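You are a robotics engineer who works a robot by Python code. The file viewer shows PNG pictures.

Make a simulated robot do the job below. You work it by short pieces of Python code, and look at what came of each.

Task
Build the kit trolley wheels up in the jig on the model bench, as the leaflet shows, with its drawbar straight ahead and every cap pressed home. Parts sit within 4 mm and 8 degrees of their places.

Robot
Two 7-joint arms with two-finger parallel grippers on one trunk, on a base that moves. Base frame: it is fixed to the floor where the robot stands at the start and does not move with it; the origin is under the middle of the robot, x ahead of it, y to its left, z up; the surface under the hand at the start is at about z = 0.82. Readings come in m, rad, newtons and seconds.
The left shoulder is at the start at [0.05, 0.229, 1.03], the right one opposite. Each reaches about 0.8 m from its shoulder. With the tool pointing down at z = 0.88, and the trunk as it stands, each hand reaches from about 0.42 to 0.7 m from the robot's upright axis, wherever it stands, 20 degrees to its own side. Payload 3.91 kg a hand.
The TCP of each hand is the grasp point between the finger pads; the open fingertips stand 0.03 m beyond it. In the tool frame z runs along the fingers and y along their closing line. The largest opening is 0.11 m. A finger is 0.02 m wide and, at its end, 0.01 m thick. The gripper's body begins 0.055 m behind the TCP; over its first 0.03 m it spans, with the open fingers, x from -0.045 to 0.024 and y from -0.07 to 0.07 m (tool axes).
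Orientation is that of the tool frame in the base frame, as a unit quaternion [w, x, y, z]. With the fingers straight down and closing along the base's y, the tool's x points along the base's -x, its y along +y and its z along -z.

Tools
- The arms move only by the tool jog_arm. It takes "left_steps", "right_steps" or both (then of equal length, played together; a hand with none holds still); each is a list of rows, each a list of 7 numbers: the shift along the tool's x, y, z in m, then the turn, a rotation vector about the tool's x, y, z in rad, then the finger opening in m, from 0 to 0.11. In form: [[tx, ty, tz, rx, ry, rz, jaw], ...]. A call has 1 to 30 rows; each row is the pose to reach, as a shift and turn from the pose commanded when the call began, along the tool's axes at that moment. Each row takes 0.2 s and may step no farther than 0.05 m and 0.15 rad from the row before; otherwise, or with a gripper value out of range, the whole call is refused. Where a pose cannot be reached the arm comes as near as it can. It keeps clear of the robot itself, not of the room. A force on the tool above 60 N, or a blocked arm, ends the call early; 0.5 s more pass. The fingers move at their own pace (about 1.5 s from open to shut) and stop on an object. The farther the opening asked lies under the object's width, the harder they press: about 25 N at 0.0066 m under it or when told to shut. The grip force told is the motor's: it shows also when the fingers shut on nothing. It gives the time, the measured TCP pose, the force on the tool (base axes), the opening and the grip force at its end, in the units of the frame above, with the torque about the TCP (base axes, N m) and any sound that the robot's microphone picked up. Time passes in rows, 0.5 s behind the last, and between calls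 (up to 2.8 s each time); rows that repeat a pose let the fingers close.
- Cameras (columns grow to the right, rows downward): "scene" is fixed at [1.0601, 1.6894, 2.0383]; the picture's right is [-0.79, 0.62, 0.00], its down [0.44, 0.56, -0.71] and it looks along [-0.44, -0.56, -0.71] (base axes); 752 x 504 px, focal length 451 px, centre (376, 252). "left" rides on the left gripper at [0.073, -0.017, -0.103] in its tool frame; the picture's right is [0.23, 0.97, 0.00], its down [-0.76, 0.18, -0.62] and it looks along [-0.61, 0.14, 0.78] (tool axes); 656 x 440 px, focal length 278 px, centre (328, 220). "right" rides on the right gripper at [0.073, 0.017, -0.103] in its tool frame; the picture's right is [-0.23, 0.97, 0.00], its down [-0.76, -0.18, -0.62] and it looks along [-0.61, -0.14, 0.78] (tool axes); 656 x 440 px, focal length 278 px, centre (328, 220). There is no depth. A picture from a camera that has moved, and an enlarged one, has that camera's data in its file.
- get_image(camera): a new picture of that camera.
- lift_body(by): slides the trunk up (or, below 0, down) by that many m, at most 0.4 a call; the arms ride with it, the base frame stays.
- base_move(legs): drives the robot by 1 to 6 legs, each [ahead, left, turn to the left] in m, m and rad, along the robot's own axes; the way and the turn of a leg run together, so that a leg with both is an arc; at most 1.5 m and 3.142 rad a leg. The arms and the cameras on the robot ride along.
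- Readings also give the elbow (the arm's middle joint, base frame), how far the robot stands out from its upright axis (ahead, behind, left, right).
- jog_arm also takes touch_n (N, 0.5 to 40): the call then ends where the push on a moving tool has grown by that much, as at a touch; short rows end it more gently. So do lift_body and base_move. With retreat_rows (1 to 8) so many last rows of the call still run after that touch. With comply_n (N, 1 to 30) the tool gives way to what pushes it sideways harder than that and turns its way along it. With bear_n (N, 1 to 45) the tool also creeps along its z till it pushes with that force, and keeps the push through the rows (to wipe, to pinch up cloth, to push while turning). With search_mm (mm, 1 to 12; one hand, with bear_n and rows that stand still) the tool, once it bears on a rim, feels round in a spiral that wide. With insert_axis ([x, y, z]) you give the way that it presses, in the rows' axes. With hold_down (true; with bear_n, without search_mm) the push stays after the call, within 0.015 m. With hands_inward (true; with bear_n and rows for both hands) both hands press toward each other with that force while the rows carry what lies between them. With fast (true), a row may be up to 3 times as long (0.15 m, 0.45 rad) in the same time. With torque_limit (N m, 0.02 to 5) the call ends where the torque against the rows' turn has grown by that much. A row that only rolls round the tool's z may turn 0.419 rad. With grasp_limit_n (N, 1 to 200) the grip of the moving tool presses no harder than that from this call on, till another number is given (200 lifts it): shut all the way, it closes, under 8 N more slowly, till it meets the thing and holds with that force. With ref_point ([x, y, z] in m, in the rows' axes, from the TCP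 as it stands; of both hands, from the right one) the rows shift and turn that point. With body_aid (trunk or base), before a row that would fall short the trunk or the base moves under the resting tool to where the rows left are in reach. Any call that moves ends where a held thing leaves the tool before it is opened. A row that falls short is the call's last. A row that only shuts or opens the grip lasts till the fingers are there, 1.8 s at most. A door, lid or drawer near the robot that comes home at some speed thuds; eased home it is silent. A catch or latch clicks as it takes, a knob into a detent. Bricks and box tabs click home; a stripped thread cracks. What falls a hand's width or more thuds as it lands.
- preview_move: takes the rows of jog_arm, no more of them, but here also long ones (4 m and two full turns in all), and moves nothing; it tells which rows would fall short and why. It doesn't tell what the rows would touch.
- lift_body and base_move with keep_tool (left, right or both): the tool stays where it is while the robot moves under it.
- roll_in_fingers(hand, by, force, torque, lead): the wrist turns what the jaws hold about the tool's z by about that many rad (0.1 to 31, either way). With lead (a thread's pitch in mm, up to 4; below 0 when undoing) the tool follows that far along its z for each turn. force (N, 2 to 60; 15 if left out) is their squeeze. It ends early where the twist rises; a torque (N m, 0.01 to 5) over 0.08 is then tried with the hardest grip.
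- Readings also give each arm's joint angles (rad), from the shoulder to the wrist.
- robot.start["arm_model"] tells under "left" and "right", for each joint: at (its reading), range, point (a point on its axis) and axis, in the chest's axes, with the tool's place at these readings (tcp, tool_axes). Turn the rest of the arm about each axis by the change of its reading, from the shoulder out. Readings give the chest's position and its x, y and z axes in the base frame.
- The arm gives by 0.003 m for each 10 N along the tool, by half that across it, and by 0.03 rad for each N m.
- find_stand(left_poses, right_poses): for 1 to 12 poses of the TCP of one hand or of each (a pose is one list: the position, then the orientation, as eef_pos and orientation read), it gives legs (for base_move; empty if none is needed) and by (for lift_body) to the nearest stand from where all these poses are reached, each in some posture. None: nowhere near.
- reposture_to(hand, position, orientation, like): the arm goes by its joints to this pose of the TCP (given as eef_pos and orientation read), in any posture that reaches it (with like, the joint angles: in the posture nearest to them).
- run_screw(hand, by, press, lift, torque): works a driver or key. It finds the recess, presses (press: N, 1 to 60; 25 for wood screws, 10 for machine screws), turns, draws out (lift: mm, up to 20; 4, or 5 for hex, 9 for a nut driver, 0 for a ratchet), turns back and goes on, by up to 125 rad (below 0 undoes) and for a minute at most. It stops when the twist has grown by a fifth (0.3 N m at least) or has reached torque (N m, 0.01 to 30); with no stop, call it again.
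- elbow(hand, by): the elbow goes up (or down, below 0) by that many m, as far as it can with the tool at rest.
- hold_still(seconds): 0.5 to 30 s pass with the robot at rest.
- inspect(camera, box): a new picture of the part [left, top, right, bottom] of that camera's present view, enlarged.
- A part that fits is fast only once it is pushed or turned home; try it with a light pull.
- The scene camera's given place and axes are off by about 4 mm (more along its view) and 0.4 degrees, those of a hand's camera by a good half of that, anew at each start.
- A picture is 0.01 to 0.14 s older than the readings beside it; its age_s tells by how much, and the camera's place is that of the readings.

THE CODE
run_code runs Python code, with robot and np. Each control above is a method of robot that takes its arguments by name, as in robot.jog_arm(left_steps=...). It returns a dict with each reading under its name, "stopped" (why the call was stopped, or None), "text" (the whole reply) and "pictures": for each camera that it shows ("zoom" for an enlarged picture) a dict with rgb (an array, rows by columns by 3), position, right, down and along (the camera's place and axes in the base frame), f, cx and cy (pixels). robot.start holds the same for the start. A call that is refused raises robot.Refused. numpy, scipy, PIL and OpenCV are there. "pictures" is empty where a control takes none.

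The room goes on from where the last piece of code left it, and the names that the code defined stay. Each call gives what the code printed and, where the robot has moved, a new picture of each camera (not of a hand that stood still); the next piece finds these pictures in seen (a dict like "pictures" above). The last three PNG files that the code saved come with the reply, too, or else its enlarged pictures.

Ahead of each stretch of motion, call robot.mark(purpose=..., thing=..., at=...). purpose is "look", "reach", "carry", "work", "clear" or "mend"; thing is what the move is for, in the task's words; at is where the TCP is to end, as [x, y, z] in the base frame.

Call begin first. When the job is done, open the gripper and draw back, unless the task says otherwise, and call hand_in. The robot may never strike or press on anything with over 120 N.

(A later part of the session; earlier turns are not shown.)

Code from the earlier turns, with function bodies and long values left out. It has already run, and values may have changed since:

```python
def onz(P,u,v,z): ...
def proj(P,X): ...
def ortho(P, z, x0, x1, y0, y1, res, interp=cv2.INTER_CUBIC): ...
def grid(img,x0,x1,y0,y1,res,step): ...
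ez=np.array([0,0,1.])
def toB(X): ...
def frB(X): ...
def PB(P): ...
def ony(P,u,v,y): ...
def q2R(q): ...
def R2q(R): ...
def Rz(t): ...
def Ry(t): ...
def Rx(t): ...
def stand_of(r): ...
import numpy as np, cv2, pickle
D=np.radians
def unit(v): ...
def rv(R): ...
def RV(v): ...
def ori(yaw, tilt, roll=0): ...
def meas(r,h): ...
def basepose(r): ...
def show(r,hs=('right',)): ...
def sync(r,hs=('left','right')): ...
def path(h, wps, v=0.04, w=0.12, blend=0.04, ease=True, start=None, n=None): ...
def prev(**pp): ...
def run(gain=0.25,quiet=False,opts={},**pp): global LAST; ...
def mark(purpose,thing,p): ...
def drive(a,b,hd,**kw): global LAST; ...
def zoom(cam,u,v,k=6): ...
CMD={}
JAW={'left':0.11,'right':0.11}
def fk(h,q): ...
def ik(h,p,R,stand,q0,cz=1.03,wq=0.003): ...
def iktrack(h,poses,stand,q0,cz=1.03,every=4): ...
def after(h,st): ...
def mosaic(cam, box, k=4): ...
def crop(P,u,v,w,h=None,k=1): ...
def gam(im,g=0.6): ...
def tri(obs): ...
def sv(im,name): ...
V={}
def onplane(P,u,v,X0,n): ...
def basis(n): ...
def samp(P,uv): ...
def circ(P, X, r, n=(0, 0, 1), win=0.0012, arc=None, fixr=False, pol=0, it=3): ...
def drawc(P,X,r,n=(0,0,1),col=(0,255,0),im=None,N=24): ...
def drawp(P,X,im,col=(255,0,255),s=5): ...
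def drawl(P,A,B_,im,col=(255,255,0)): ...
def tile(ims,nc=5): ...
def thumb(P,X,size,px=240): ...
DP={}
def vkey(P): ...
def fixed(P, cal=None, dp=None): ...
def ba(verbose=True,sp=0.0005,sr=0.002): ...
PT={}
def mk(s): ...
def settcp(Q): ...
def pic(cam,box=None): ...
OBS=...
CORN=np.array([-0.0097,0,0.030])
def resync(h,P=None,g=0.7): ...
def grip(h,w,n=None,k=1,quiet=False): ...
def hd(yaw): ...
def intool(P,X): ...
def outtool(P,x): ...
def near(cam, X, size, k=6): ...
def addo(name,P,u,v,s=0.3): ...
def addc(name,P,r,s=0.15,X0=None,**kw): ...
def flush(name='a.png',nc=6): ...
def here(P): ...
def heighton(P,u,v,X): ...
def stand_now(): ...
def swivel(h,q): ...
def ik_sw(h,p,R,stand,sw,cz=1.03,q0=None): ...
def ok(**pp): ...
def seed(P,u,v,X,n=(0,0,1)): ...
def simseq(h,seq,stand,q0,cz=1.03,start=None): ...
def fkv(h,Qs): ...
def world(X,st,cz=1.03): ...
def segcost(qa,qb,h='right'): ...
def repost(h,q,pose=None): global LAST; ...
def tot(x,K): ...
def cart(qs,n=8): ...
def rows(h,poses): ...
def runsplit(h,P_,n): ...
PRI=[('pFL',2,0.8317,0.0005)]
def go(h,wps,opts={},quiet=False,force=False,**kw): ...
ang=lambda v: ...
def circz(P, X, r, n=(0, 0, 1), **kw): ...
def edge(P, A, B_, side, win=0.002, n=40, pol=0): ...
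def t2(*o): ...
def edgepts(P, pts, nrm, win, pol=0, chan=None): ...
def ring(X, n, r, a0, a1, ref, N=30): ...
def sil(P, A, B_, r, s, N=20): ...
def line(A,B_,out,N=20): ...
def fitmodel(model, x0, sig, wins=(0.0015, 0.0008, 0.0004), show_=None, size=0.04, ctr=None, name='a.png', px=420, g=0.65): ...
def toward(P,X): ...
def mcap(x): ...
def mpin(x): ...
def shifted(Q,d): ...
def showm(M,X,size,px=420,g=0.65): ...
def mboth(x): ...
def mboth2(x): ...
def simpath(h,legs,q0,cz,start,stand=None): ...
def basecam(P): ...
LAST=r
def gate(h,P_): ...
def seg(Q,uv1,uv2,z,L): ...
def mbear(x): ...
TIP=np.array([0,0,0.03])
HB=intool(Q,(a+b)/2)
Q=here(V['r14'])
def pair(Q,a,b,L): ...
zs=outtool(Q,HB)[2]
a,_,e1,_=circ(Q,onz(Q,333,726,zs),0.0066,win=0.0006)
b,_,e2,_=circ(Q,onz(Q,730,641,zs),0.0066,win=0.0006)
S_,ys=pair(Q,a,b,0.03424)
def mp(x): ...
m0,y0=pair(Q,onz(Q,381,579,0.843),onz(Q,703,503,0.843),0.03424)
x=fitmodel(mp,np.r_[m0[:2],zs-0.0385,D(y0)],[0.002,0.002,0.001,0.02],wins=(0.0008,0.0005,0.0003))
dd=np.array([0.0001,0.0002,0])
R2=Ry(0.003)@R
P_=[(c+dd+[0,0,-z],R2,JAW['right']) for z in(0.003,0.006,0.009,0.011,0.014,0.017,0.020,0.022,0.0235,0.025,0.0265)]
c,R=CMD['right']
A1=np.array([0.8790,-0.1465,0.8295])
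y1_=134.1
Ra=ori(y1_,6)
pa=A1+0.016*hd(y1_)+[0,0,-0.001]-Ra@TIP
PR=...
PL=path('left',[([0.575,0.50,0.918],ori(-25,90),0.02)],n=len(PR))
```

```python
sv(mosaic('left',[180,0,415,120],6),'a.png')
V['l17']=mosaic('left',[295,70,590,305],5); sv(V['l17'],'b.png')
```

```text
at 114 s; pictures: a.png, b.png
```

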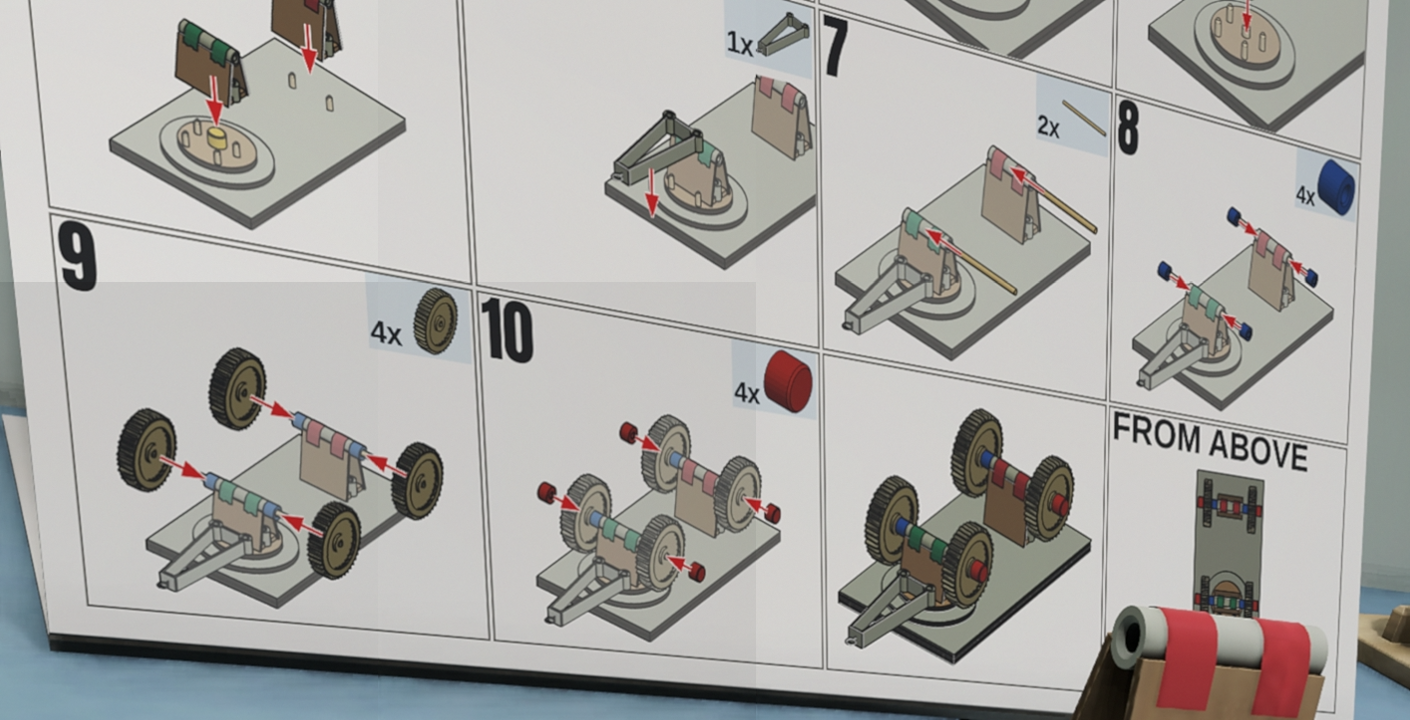

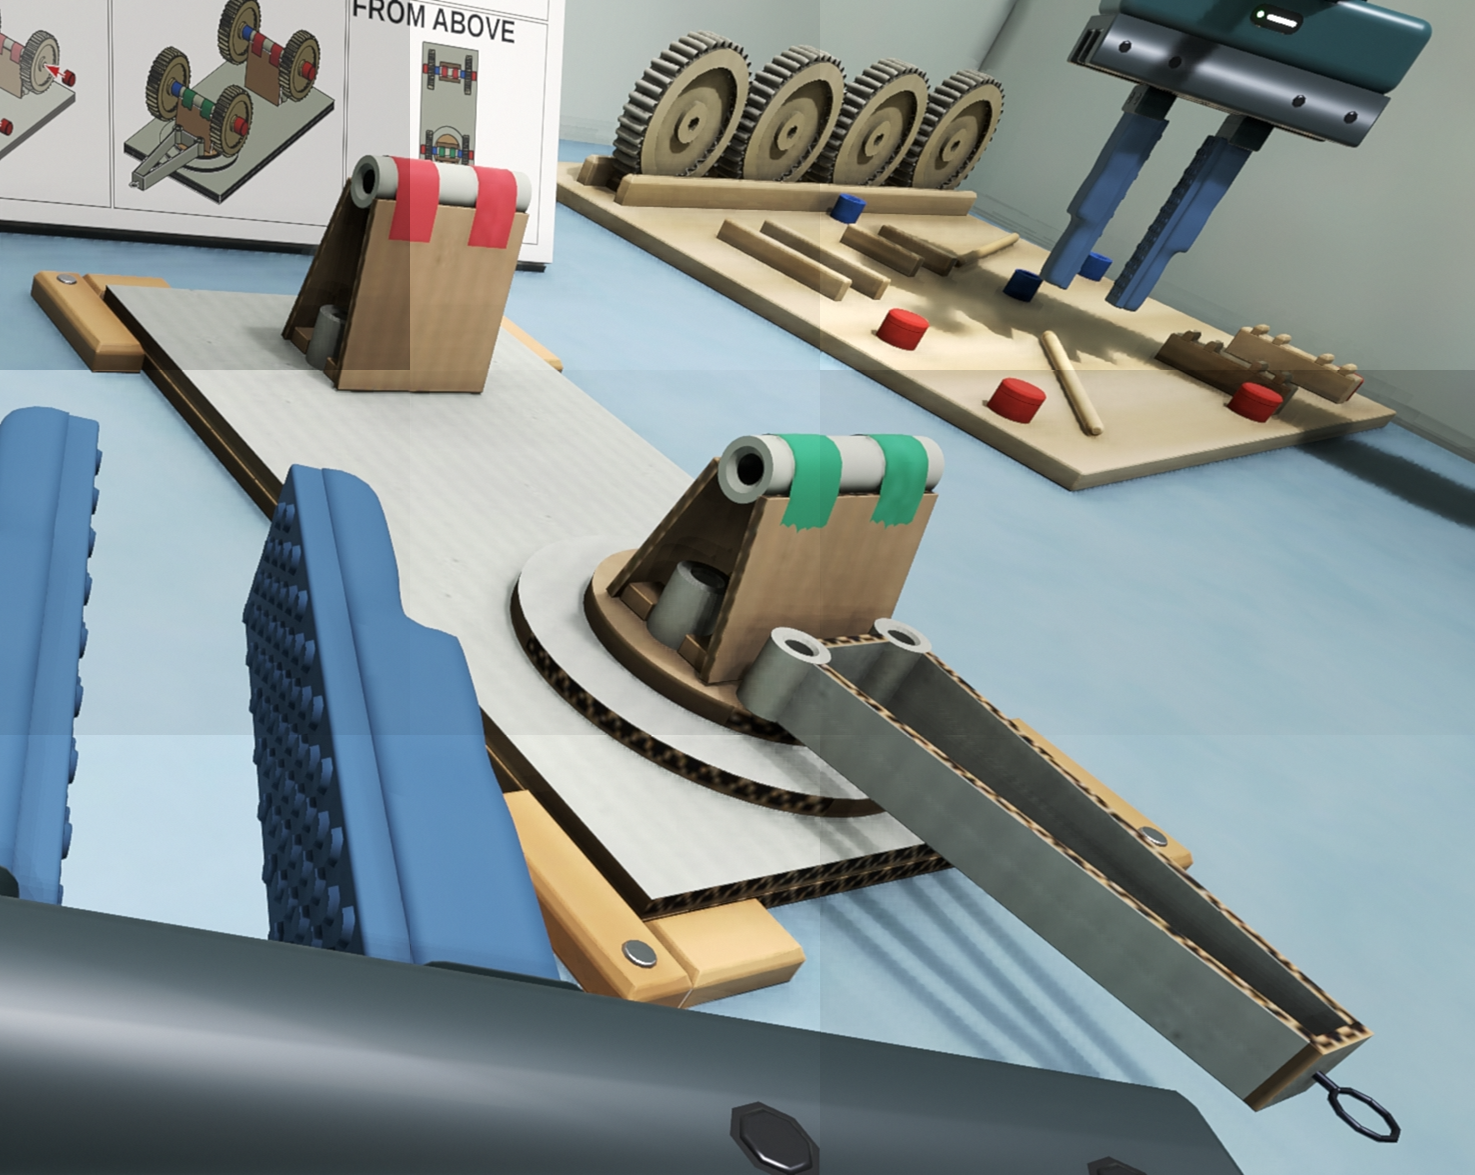

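```python
P=V['l17']
for n,uv,s in (('sFL',(639,953),0.3),('sRL',(66,279),0.3),('trayFL',(1072,474),0.6),('trayFR',(1396,412),0.6),('red1',(907,318),0.5),('red2',(1021,388),0.5),('red3',(1261,391),0.5),('w1',(690,127),0.4),('w2',(791,131),0.4),('w3',(877,138),0.4),('w4',(954,147),0.4),('blueB',(851,199),0.5)): addo(n,P,*uv,s)
addo('w4',V['r1'],232,950,0.4); addo('w4',V['r12w'],470,1260,0.5)
P2=V['l14']; addo('sFL',P2,252,874,0.3); addo('sFR',P2,781,779,0.3); addo('red2',P2,860,118,0.6)
addo('pFL2',P2,273,829,0.2); addo('pFL2',P,652,899,0.2)
PT['gL']=np.array([0.663,0.315,0.887]); PT['rL']=np.array([0.823,0.315,0.8865])
addc('gL',P,0.0072,X0=seed(P,745,468,PT['gL'],[0,1,0]),n=(0,1,0),win=0.0008); addc('gL',P2,0.0072,X0=seed(P2,445,435,PT['gL'],[0,1,0]),n=(0,1,0),win=0.0008)
addc('rL',P,0.0072,X0=seed(P,368,181,PT['rL'],[0,1,0]),n=(0,1,0),win=0.0008); addo('rL',P2,188,14,0.5)
V['a1b']=mosaic('right',[170,170,279,243],6); addc('red3',V['a1b'],0.009,win=0.002,s=0.3)
V['r12b']=V['r12']; addc('blueA',V['r12'],0.0075,win=0.002,arc=lambda d:d@hd(100)<0.2); addc('dbR',V['r12'],0.0066,win=0.002); addc('dbF',V['r12'],0.0066,win=0.002)
flush(); ba(['gL','rL','w1','w2','w3','w4','sFL','sRL','red1','red2','red3','blueA','blueB','blueC','trayFL','pFL2'])
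print(DP[vkey(P)]*1000)
```

```text
gL [0.6633 0.315  0.887 ] dia 13.98 0.04
gL [0.6632 0.315  0.8882] dia 14.00 0.05
rL [0.8223 0.315  0.8868] dia 13.96 0.07
red3 [ 0.8063 -0.2112  0.8384] dia 18.20 0.03
blueA [ 0.9336 -0.1994  0.8397] dia 15.90 0.09
dbR [ 0.9204 -0.238   0.8435] dia 13.07 0.01
dbF [ 0.8866 -0.2438  0.8435] dia 13.09 0.01
cost 124.5 n 169 finger [-0.33  0.42 -0.94]
left [ 0.67 -1.1  -4.15  1.35  0.32  0.28] +- [0.39 0.24 0.57 1.05 1.38 1.15]
right [-1.58 -1.21 -2.54  1.66 -4.95  2.47] +- [0.4  0.24 0.52 1.18 1.62 0.94]
scene [-0.  0. -0.  0. -0.  0.] +- [5. 5. 5. 7. 7. 7.]
dp max [0.93 0.69 0.89 1.68 1.88 2.42]
blueA    [ 0.9347 -0.2004  0.8403] [0.3 0.3 0.7] [0.5, 1.1, 0.7, 0.1, 0.4, 1.0]
blueB    [ 1.0309 -0.1656  0.8398] [0.4 0.3 0.9] [0.2, 0.3, 0.2]
blueC    [ 0.9758 -0.3247  0.8399] [0.4 0.5 0.8] [0.2, 0.2, 0.3, 0.3]
gL       [0.6634 0.3135 0.8865] [1.  1.3 0.8] [0.8, 0.9]
pFL2     [0.6    0.3638 0.8329] [0.8 1.2 1.2] [1.3, 1.0]
rL       [0.8261 0.3113 0.8858] [3.6 2.6 1.3] [0.1, 0.2]
red1     [ 0.8686 -0.0237  0.8388] [0.3 0.4 0.7] [1.2, 0.5, 1.3, 0.1, 0.4]
red2     [ 0.8036 -0.0201  0.839 ] [0.4 0.4 0.7] [1.0, 0.3, 0.5, 0.3, 0.7, 11.8]
red3     [ 0.8065 -0.2103  0.8393] [0.3 0.3 0.7] [1.7, 0.6, 0.3, 0.2, 0.5, 0.2]
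sFL      [0.5917 0.3717 0.8287] [0.3 0.3 0.4] [0.7, 0.2, 0.4, 1.0, 0.5, 0.0, 0.5]
sRL      [0.8838 0.3708 0.8282] [0.5 0.4 0.6] [0.4, 0.0, 0.8]
trayFL   [ 0.7568 -0.0061  0.8269] [0.5 0.5 0.7] [0.9, 0.9, 1.1, 2.3]
w1       [ 1.0297 -0.02    0.8654] [0.6 0.4 1. ] [0.5, 0.1, 0.1, 0.9]
w2       [ 1.0417 -0.1065  0.8673] [0.5 0.4 0.9] [0.3, 0.9, 0.4, 0.1]
w3       [ 1.0548 -0.1925  0.8672] [0.6 0.4 1.3] [0.0, 0.2]
w4       [ 1.0683 -0.2791  0.8665] [1.1 0.7 1.2] [0.8, 0.1, 0.1]
[-0.11197216 -0.06670068  0.04028333 -0.90717148 -0.86819819 -0.97539702]
at 114 s; pictures: a.png
```

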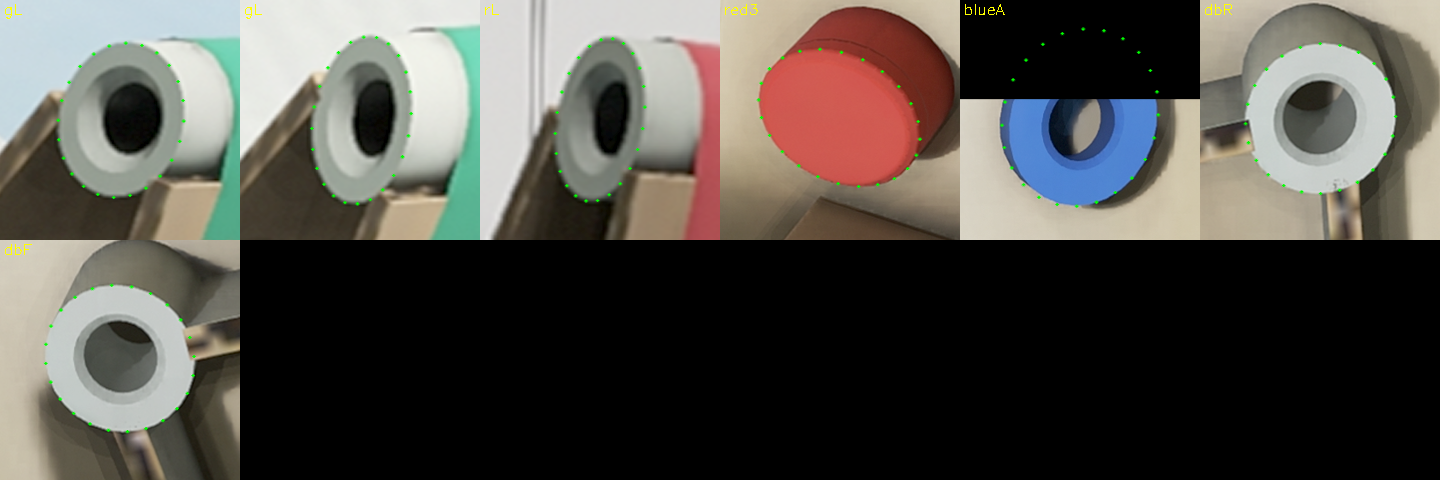

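```python
OBS[:]=[o for o in OBS if not((o[0]=='red2' and o[1] is P2) or (o[0]=='blueA' and o[1] is V['r12']))]; addo('red1',P2,860,118,0.6)
PRI+=[('gL',1,0.3152,0.0004),('rL',1,0.3152,0.0004)]
ba(['gL','rL','w1','w2','w3','w4','sFL','red1','red2','blueA','blueB','blueC','trayFL'])
Q=here(V['a1']); ZA=0.8268+0.003
def maxle(x,Q,L0=0.012,L1=0.09):
    d=hd(np.degrees(x[2])); A=np.array([x[0],x[1],ZA])
    return [(Q,sil(Q,A+L0*d,A+L1*d,0.003,1,30),{}),(Q,sil(Q,A+L0*d,A+L1*d,0.003,-1,30),{'pol':-1})]
E0=onz(Q,329,892,ZA); E1_=onz(Q,121,5,ZA); print(E0,E1_,ang(E1_-E0))
im=gam(Q['rgb'],0.8); d=unit(E1_-E0)
for s in(1,-1):
    for p in sil(Q,E0+0.005*d,E1_,0.003,s,12)[0]: drawp(Q,p,im,s=3)
sv(im,'a.png')
```

```text
cost 53.9 n 169 finger [-0.32  0.46 -0.88]
left [ 0.76 -1.12 -4.16  1.5  -0.    0.07] +- [0.39 0.24 0.57 1.04 1.35 1.15]
right [-1.55 -1.2  -2.58  1.73 -4.76  2.26] +- [0.4  0.24 0.52 1.19 1.62 0.95]
scene [-0.  0.  0. -0.  0. -0.] +- [5. 5. 5. 7. 7. 7.]
dp max [0.9  0.63 0.9  1.61 2.69 1.36]
blueA    [ 0.9347 -0.2005  0.8401] [0.3 0.3 0.7] [0.5, 0.7, 0.5, 0.1, 0.4]
blueB    [ 1.031  -0.1657  0.8397] [0.4 0.3 0.9] [0.2, 0.3, 0.2]
blueC    [ 0.9758 -0.3248  0.8399] [0.4 0.5 0.8] [0.2, 0.2, 0.4, 0.4]
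gL       [0.6624 0.3151 0.8874] [0.4 0.4 0.5] [0.7, 0.9]
rL       [0.821  0.3151 0.8876] [0.8 0.4 0.6] [0.3, 1.0]
red1     [ 0.8687 -0.0236  0.8385] [0.3 0.4 0.7] [1.1, 0.5, 1.3, 0.1, 0.6, 1.1]
red2     [ 0.8035 -0.02    0.8388] [0.4 0.4 0.7] [0.9, 0.2, 0.6, 0.2, 0.8]
sFL      [0.5917 0.3718 0.8287] [0.3 0.3 0.4] [0.7, 0.2, 0.4, 0.9, 0.4, 0.4, 0.1]
trayFL   [ 0.7568 -0.0061  0.8268] [0.5 0.5 0.7] [1.0, 0.9, 1.1, 2.3]
w1       [ 1.0298 -0.02    0.8654] [0.6 0.4 1. ] [0.4, 0.1, 0.1, 0.9]
w2       [ 1.0418 -0.1065  0.8672] [0.5 0.4 0.9] [0.3, 0.9, 0.4, 0.1]
w3       [ 1.0549 -0.1925  0.8671] [0.6 0.4 1.3] [0.0, 0.3]
w4       [ 1.0688 -0.2789  0.8663] [1.1 0.7 1.2] [0.9, 0.3, 0.2]
[ 0.8787321  -0.14780711  0.8298    ] [ 0.8128634  -0.07896316  0.8298    ] 133.73477638555568
at 114 s; pictures: a.png
```

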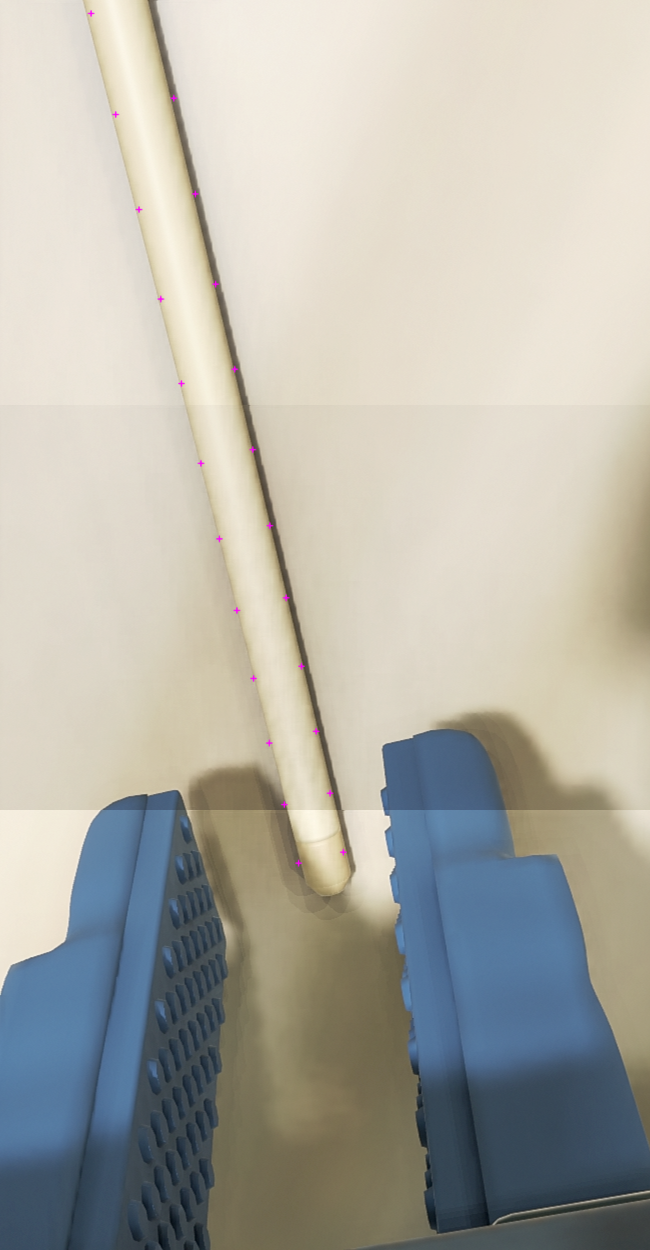

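```python
y1_=133.85; E0=E0+0.0001*hd(y1_-90); Ra=ori(y1_,6)
pa=np.r_[(E0+0.007*hd(y1_))[:2],0.8268+0.0002]-Ra@CORN
c=CMD['right'][0]; print(pa-c)
P_=[(np.r_[pa[:2],c[2]+(pa[2]-c[2])*t],Ra,0.016) for t in(0.15,0.35,0.55,0.72,0.85,0.93,1.0)]
r=run(gain=0,right=P_,opts={'touch_n':2.5})
r=grip('right',0.0,25); resync('right')
V['a2']=mosaic('right',[270,0,400,250],5); sv(gam(V['a2']['rgb'],0.8),'a.png')
sv(zoom('left',520,125,6),'b.png')
```

```text
[ 0.00060585 -0.00167269 -0.02966732]
t=116.7 stopped: stopped in row 7 (right hand): the force on the tool changed by as much as was asked; the commanded pose now lies on the row's line, as far along as the tool got
  right p [ 0.8695 -0.1386  0.8607] dcmd [ 0.  -0.6  2.9] [ 0.14 -0.26  0.07] F [ 0.5 -0.5  0.6] T [ 0.01 -0.04 -0.01] w 0.0165 g 0.6
    elbow [ 0.602 -0.258  1.083] q [ 1.22  1.76 -1.38  1.23 -1.36  1.48 -1.92] chest z 1.0667
   right joints allow a turn about the tool's z of: [4.887, -1.047] | stopped in row 7 (right hand): the force on the tool changed by as much as was asked; the commanded pose now lies on the row's line, as far along as the tool got
t=117.2 stopped: None
  right p [ 0.8694 -0.1385  0.8607] dcmd [-0.1  0.1  0. ] [ 0.  0. -0.] F [ 0.5  0.5 -0.2] T [0.04 0.04 0.  ] w 0.0054 g 24.5
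    elbow [ 0.602 -0.258  1.083] q [ 1.22  1.76 -1.38  1.23 -1.36  1.48 -1.92] chest z 1.0667
   right joints allow a turn about the tool's z of: [4.887, -1.047]
  rest right [ 0.8718 -0.1383  0.8601] off [ 2.31  0.25 -0.63] [-0.5 -2.6 -0.4]
at 117 s; pictures: scene, right, a.png, b.png
```

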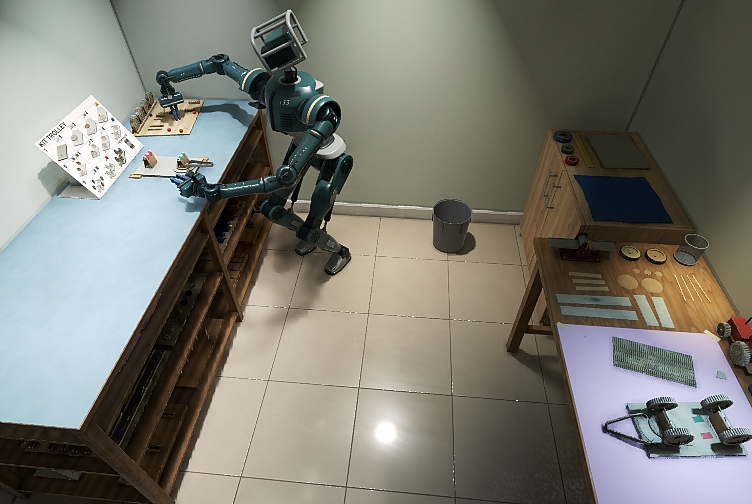

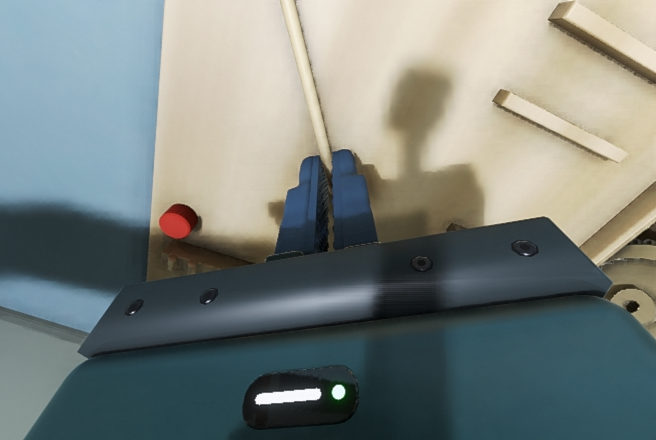

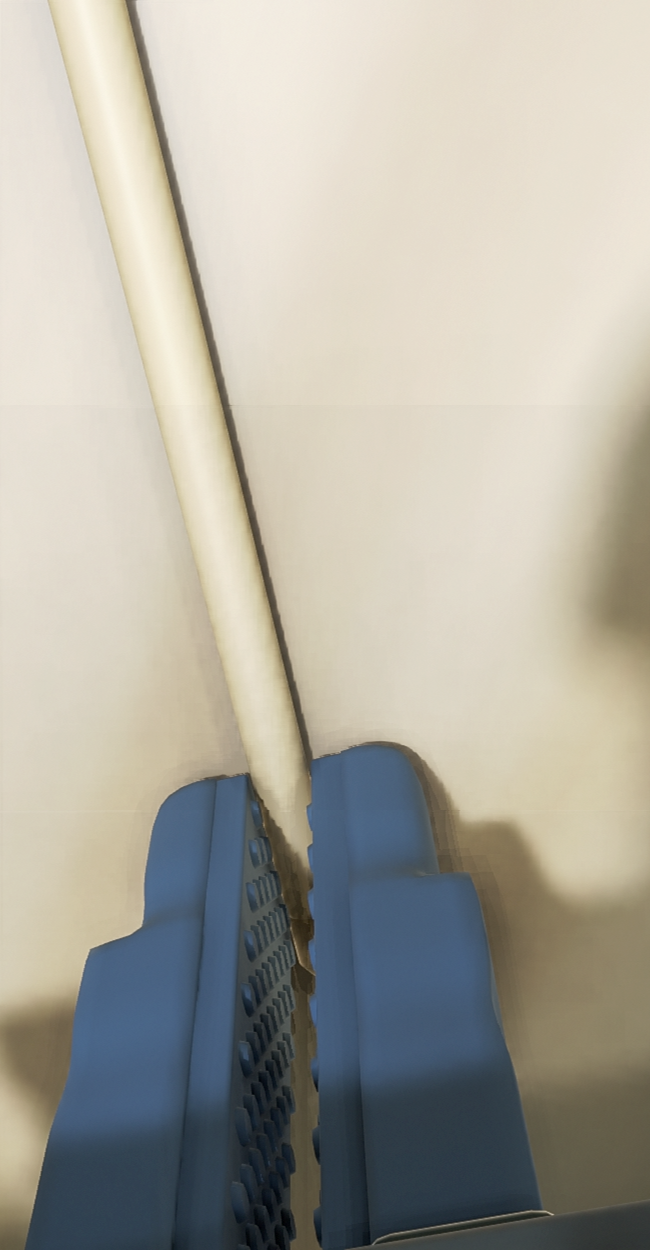

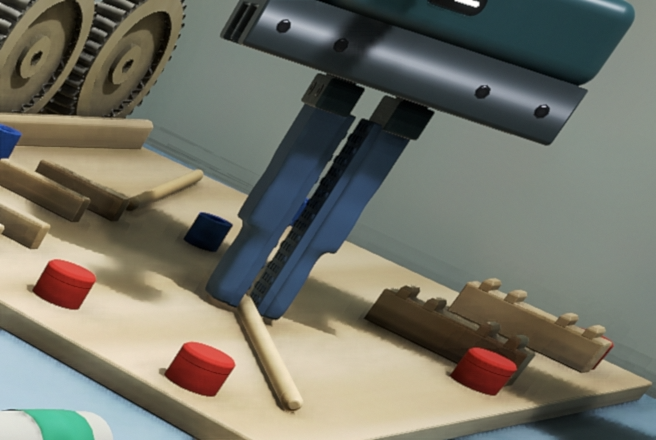

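```python
ZL=zoom('left',512,130,6); QL=fixed(ZL); V['a2b']=mosaic('right',[140,180,249,253],6); Q=fixed(V['a2'])
X,e=circz(fixed(V['a2b']),PT['red3'],0.009,win=0.002); print('red3',X,PT['red3'],e)
T=crop(QL,300,280,220,180,5); im=gam(T['rgb'],0.6); p,R=CMD['right']
for sx in(-1,1):
    for sy in(-1,1):
        for yy in (0.003,0.013): drawp(T,p+R@[sx*0.01,sy*yy,0.03],im)
d=hd(133.85)
for t in (0.03,0.06,0.09,0.13): drawp(T,np.r_[E0[:2],0.8298]+d*t,im,col=(0,255,0))
sv(im,'a.png'); print(p,Q['tcp'][0])
a,b=onz(Q,280,775,0.8298),onz(Q,91,3,0.8298); print(intool(Q,a),intool(Q,b))
```

```text
red3 [ 0.80882009 -0.20955623  0.83976382] [ 0.80650641 -0.21032247  0.83914279] 0.04442870688606965
[ 0.87110393 -0.13839342  0.86025562] [ 0.87179608 -0.13831824  0.86006518]
[ 0.00788192 -0.00029602  0.03121919] [ 0.07374972 -0.00021263  0.03790403]
at 117 s; pictures: a.png
```

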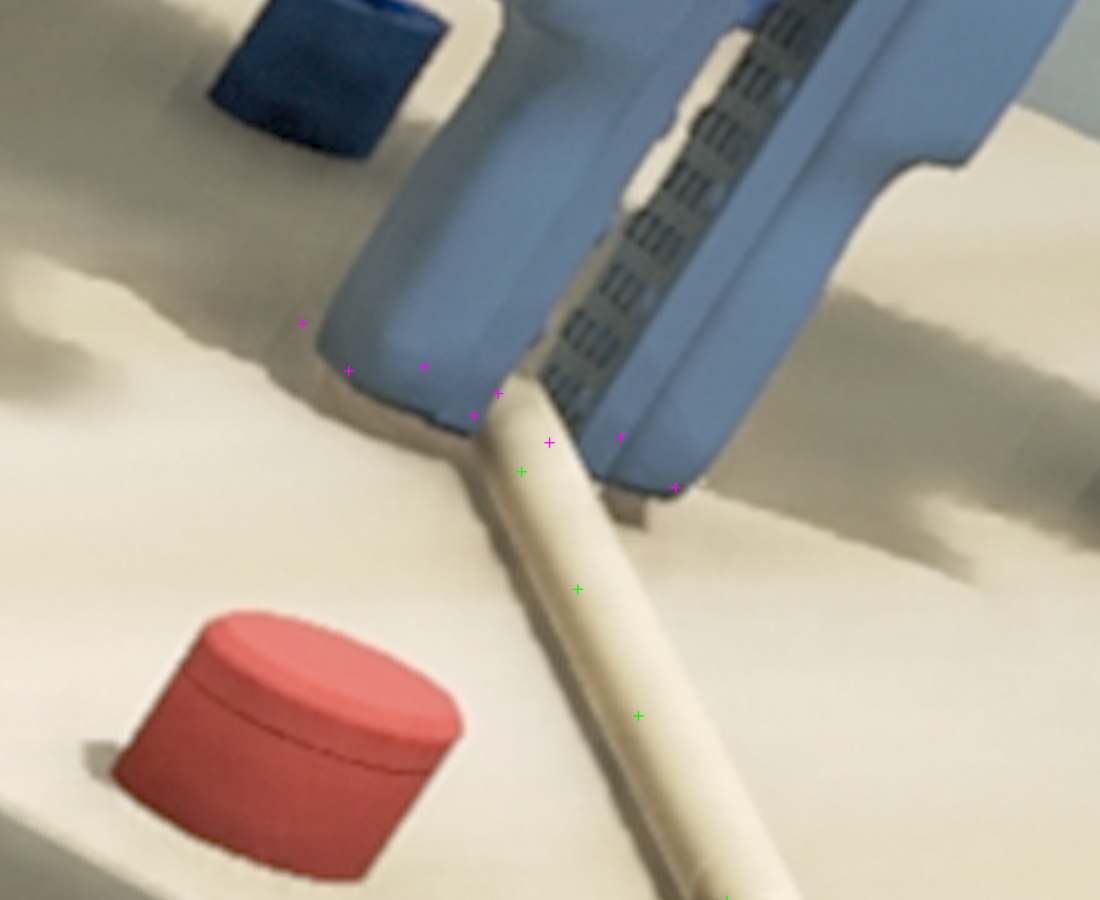

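```python
mark('mend','axle',CMD['right'][0]-[0,0,0.002])
c,R=CMD['right']; tipw=c+R@TIP; R2=ori(y1_,1); c2=tipw-R2@TIP
r=run(gain=0,quiet=True,right=[(c,R,0.012),(c2,R2,0.012)])
P_=[(c2-[0,0,0.001*i],R2,0.012) for i in range(1,7)]
r=run(gain=0,right=P_,opts={'touch_n':5})
r=grip('right',0.0,25); resync('right')
V['a2']=mosaic('right',[270,0,400,250],5); ZL=zoom('left',512,130,6); QL=fixed(ZL); T=crop(QL,300,280,220,180,5); sv(gam(T['rgb'],0.6),'a.png')
```

```text
t=120.0 stopped: stopped in row 6 (right hand): the force on the tool changed by as much as was asked; the commanded pose now lies on the row's line, as far along as the tool got
  right p [ 0.8687 -0.1363  0.8587] dcmd [-0.8  0.2  4.3] [-0.13 -0.02  0.08] F [-0.6  0.8  2.6] T [-0.01 -0.05 -0.04] w 0.0123 g 0.0
    elbow [ 0.603 -0.263  1.087] q [ 1.2   1.78 -1.36  1.32 -1.44  1.44 -1.84] chest z 1.0667
   right joints allow a turn about the tool's z of: [4.712, -1.047] | stopped in row 6 (right hand): the force on the tool changed by as much as was asked; the commanded pose now lies on the row's line, as far along as the tool got
t=120.5 stopped: None
  right p [ 0.8686 -0.1364  0.8587] dcmd [-0.1 -0.1  0. ] [-0.   -0.11 -0.16] F [-1.1  0.2  2.2] T [-0.05 -0.03  0.03] w 0.0054 g 24.7
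    elbow [ 0.598 -0.267  1.086] q [ 1.2   1.78 -1.36  1.32 -1.44  1.44 -1.84] chest z 1.0667
   right joints allow a turn about the tool's z of: [4.712, -1.047]
  rest right [ 0.8682 -0.1364  0.859 ] off [-0.47 -0.11  0.29] [-0.6 -1.2 -0.5]
at 121 s; pictures: scene, right, a.png
```

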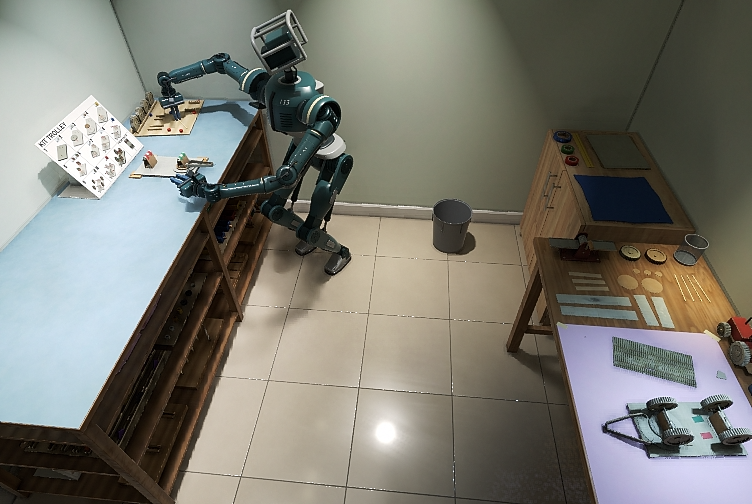

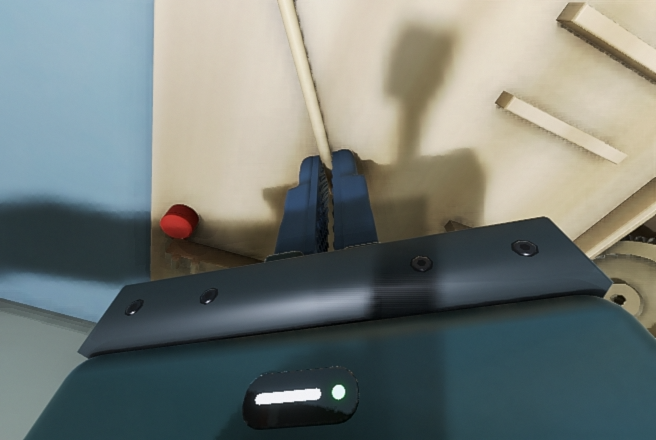

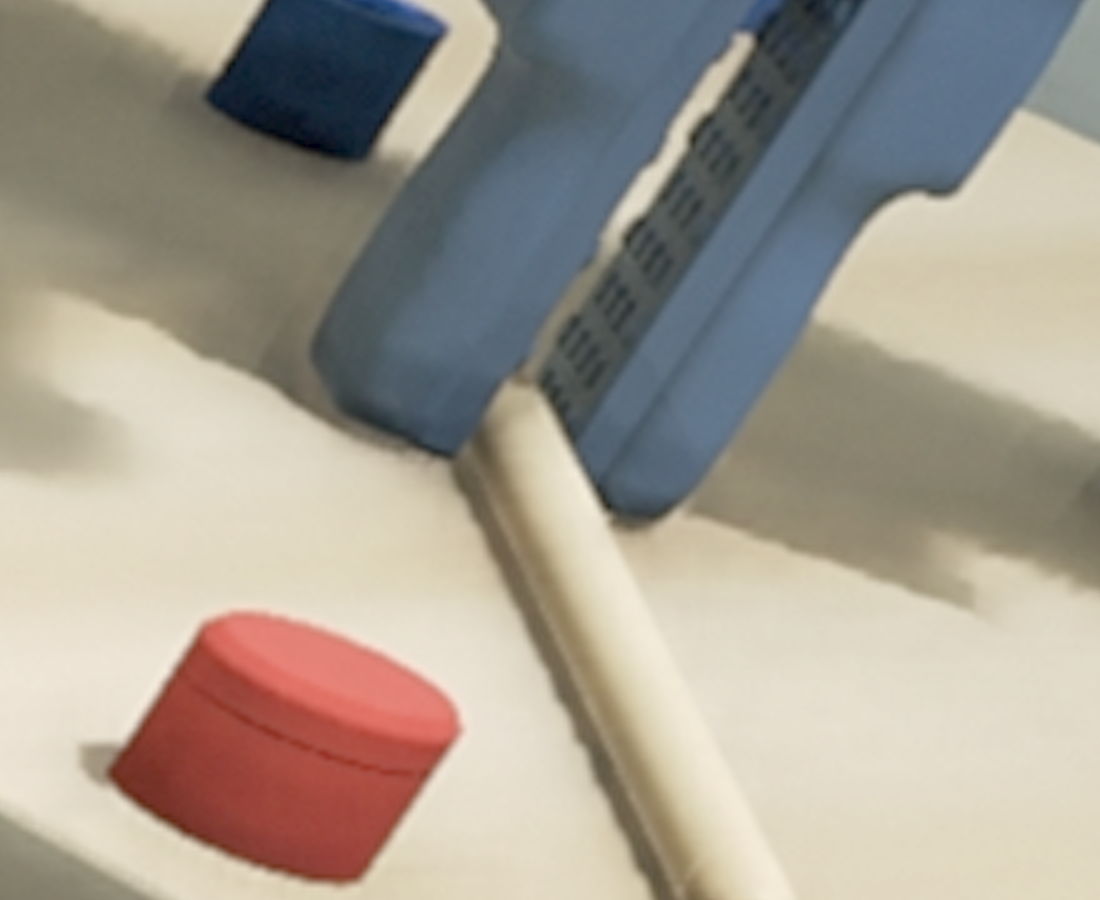

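```python
Q=fixed(V['a2']); ZA=Q['tcp'][0][2]-0.0287
def mline(x):
    d=hd(np.degrees(x[1])); A=np.r_[E0[:2],ZA]+x[0]*hd(y1_+90)
    return [(Q,sil(Q,A+0.03*d,A+0.085*d,0.003,1,30),{}),(Q,sil(Q,A+0.03*d,A+0.085*d,0.003,-1,30),{})]
x=fitmodel(mline,[0,D(y1_)],[0.001,0.01],wins=(0.001,0.0005,0.0003)); ya=np.degrees(x[1]); A=np.r_[E0[:2],ZA]+x[0]*hd(y1_+90)
HA=intool(Q,A); HD=Q['tcp'][1].T@hd(ya); print(ya,HA,HD); LAX=0.136
MOUTH_R=np.array([0.8225,0.2592,0.8872]); Rp=Rz(D(89.85-ya))@Q['tcp'][1]
ph=MOUTH_R-[0,0.008,0]-Rp@(HA+LAX*HD); print(ph)
c=CMD['right'][0]; mark('carry','axle',ph+[0,0.104,0])
r=go('right',[(c+[0,0,0.045],None),(ph+[0,-0.07,0.008],Rz(D(8))@Rp),(ph,Rp)],blend=0.025); resync('right')
V['a3']=mosaic('right',[240,0,420,200],4); sv(gam(V['a3']['rgb'],0.8),'a.png')
V['l18']=mosaic('left',[355,70,464,150],6); sv(cv2.resize(V['l18']['rgb'],None,fx=1.6,fy=1.6,interpolation=cv2.INTER_CUBIC),'b.png')
```

```text
fit [-0.0002  2.3411] sd*1e3 [0.1  1.65] res [0.02 0.06]
134.13774866229016 [-0.01591205 -0.00001056  0.02847555] [ 0.99988966 -0.00404654  0.01429345]
[0.82228354 0.13070339 0.9159    ]
  model right rows 11 elbow min b -0.263 min z 1.05 margin 0.25 err 0.0000 [ 1.34  1.25 -1.14  1.42 -1.67  1.76 -0.46]
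t=123.1 stopped: None
  right p [0.8215 0.1318 0.9165] dcmd [-0.7  1.1  0.6] [-0.2  -0.07  0.07] F [0.4 0.4 0.3] T [-0.03  0.    0.03] w 0.0052 g 24.7
    elbow [ 0.673 -0.125  1.045] q [ 1.28  1.24 -1.08  1.43 -1.69  1.77 -0.46] chest z 1.0692
   right joints allow a turn about the tool's z of: [3.491, -2.443]
  rest right [0.8227 0.1321 0.9143] off [ 0.37  1.4  -1.64] [-5.2 -0.1  2.6]
at 123 s; pictures: scene, right, left, a.png, b.png
```

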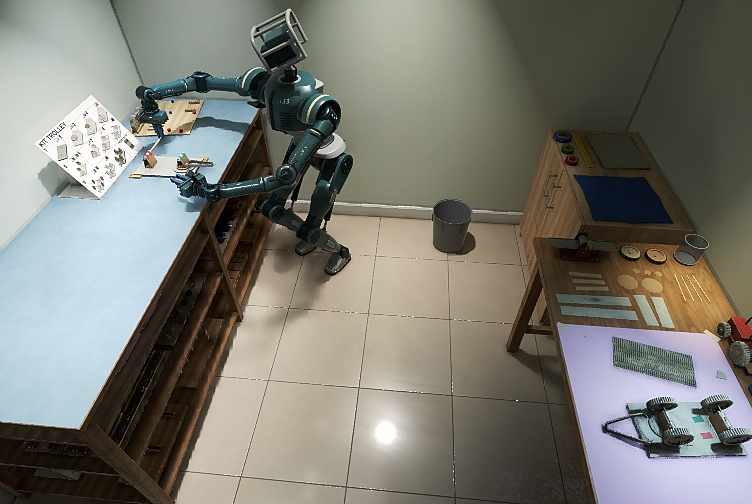

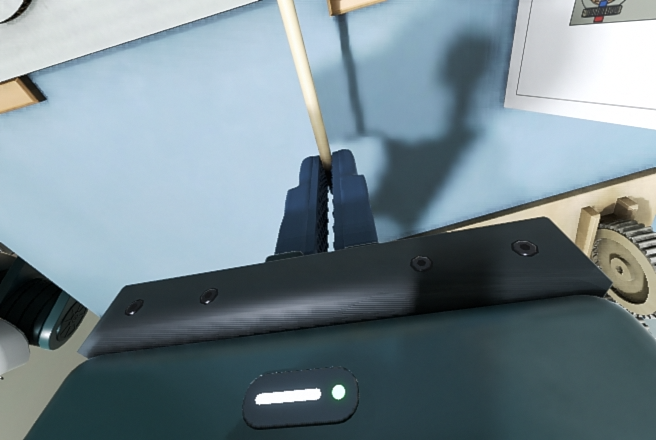

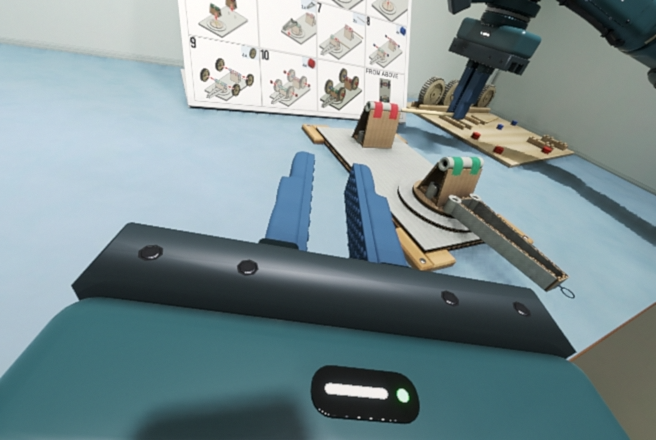

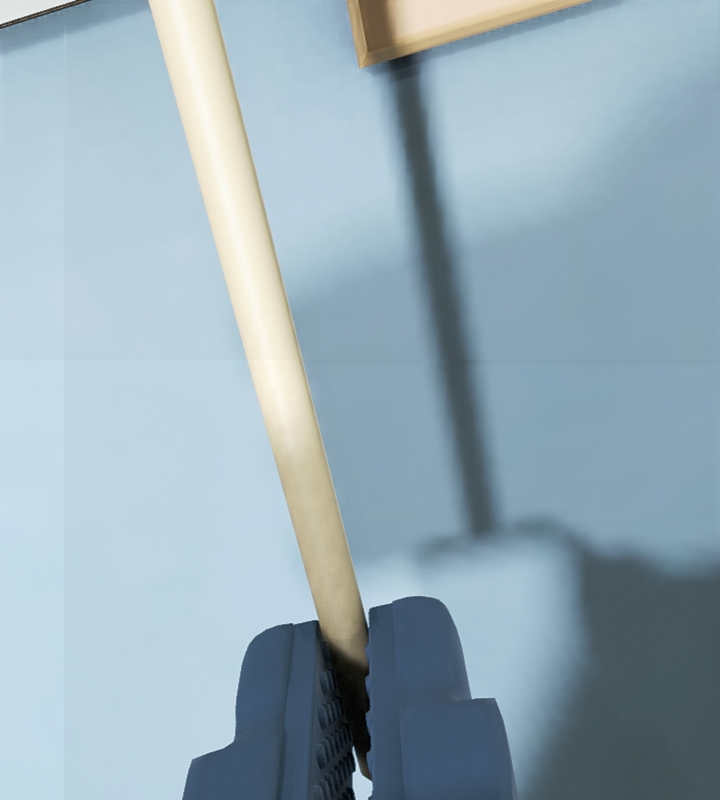

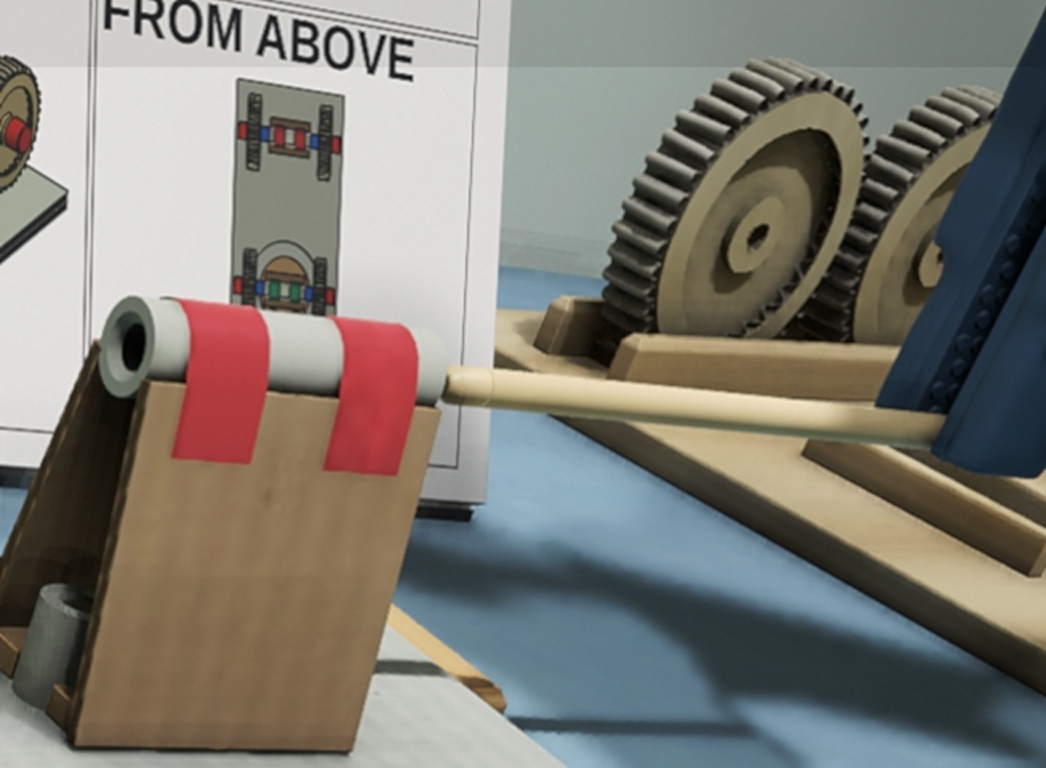

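```python
eB=np.array([0,1.,0]); eA=np.array([1.,0,0])
QR=here(V['a3']); QL=fixed(V['l18']); dsh=(meas(LAST,'right')[0]-QR['tcp'][0])*0.5; QR=shifted(QR,dsh)
def adir(yaw,pit): return np.array([np.cos(yaw)*np.cos(pit),np.sin(yaw)*np.cos(pit),np.sin(pit)])
T0=outtool(QR,HA+LAX*HD)
def max2(x):
    T=np.array([x[0],T0[1],x[1]]); d=adir(x[2],x[3])
    return [(QR,sil(QR,T-0.105*d,T-0.05*d,0.003,s,24),{}) for s in(1,-1)]+[(QL,sil(QL,T-0.055*d,T-0.012*d,0.003,-1,24),{}),(QL,sil(QL,T-0.095*d,T-0.012*d,0.003,1,24),{})]
u0=onplane(QL,470/1.6,386/1.6,T0,eA); u1=onplane(QL,900/1.6,427/1.6,T0,eA); print(T0,u0,u1)
x=fitmodel(max2,[T0[0],u0[2],D(89.9),np.arcsin(unit(u0-u1)[2])],[0.001,0.002,0.01,0.02],wins=(0.001,0.0006,0.0004)); xa=x.copy(); print('axle tip a,z',x[:2],'yaw,pitch',np.degrees(x[2:]))
showm(max2(x)[2:],T0-[0,0.04,0],0.13,600)
def mtube(x):
    C=np.array([x[0],x[1],x[2]]); return [(QL,ring(C,eB,0.007,0,350,eA,36),{}),(QL,line(C+[-0.0182,-0.005,-0.0548],C+[-0.0182,-0.052,-0.0548],-ez),{})]
x=fitmodel(mtube,[0.8222,0.3145,0.8872],[0.0005,0.0008,0.001],wins=(0.001,0.0006,0.0004)); xt=x.copy(); showm(mtube(x),x-[0,0.02,0.025],0.09,600); flush()
```

```text
[0.82200265 0.25228339 0.88604836] [0.82200265 0.24728675 0.88702659] [0.82200265 0.14774298 0.88766542]
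  fit [ 0.8222  0.887   1.5695 -0.0054] sd*1e3 [0.13 0.1  1.62 1.74] res [0.06 0.03 0.15 0.02]
axle tip a,z [0.82221008 0.88702093] yaw,pitch [89.92605715 -0.30905661]
  fit [0.8215 0.3147 0.8873] sd*1e3 [0.36 0.29 0.18] res [0.13 0.07]
at 123 s; pictures: a.png
```

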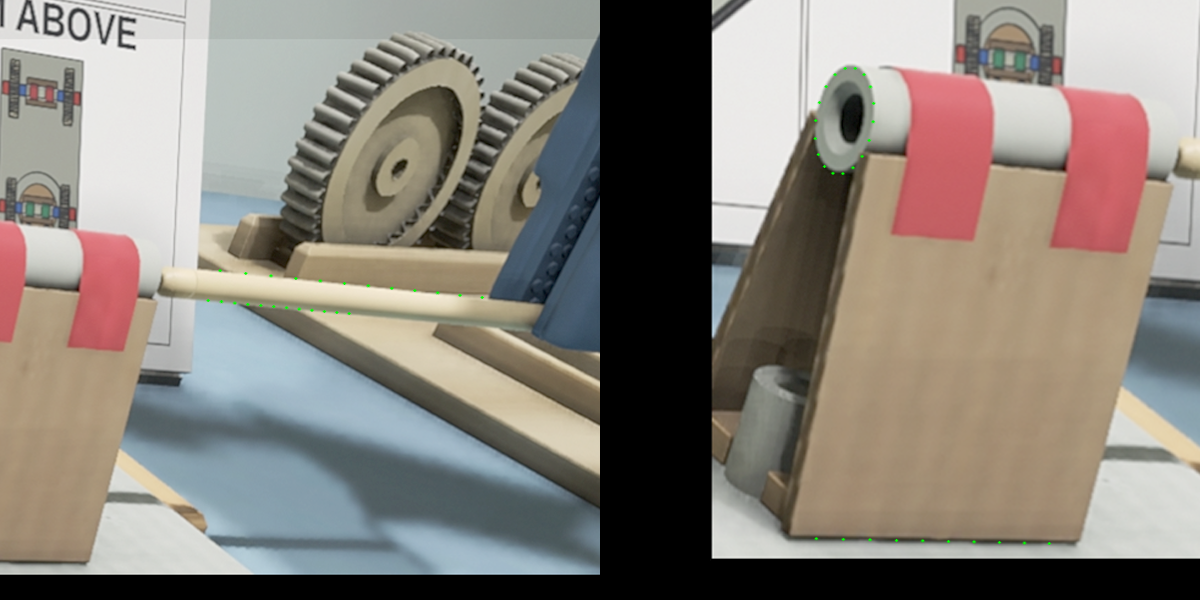

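```python
c,R=CMD['right']; Tn=outtool(fixed(V['a3']),HA+LAX*HD)
dR=Rx(-xa[3]); dd=np.array([0.8219-xa[0],0,xt[2]-xa[1]]); R2=dR@R; c2=Tn+dd+dR@(c-Tn); trav=0.3552-T0[1]; print(dd,trav)
mark('work','axle',c2+[0,trav,0]); dirv=hd(89.85)
P_=[(c2+dirv*s,R2,0.0) for s in np.r_[0.001,0.004,np.linspace(0.008,trav,20)]]
if ok(right=P_): r=run(gain=0,right=P_,opts={'touch_n':5}); resync('right'); print(CMD['right'][0]-c2)
V['l19']=mosaic('left',[325,70,455,150],6); sv(V['l19'],'b.png')
```

```text
[-0.00031008  0.          0.00025541] 0.1029166133954042
t=127.9 stopped: None
  right p [0.8223 0.2319 0.9158] dcmd [-0.3 -3.   1.9] [ 0.3  -0.03  0.02] F [-0.1 -0.1 -0.6] T [-0.   -0.06  0.01] w 0.0052 g 25.1
    elbow [ 0.679 -0.025  1.039] q [ 1.38  0.93 -1.1   1.15 -1.8   1.79 -0.44] chest z 1.0692
   right joints allow a turn about the tool's z of: [3.491, -2.443]
  rest right [0.8239 0.2333 0.9147] off [ 1.29 -1.59  0.85] [3.9 1.3 0.1]
[0.00117053 0.10180153 0.00059681]
at 128 s; pictures: scene, right, b.png
```

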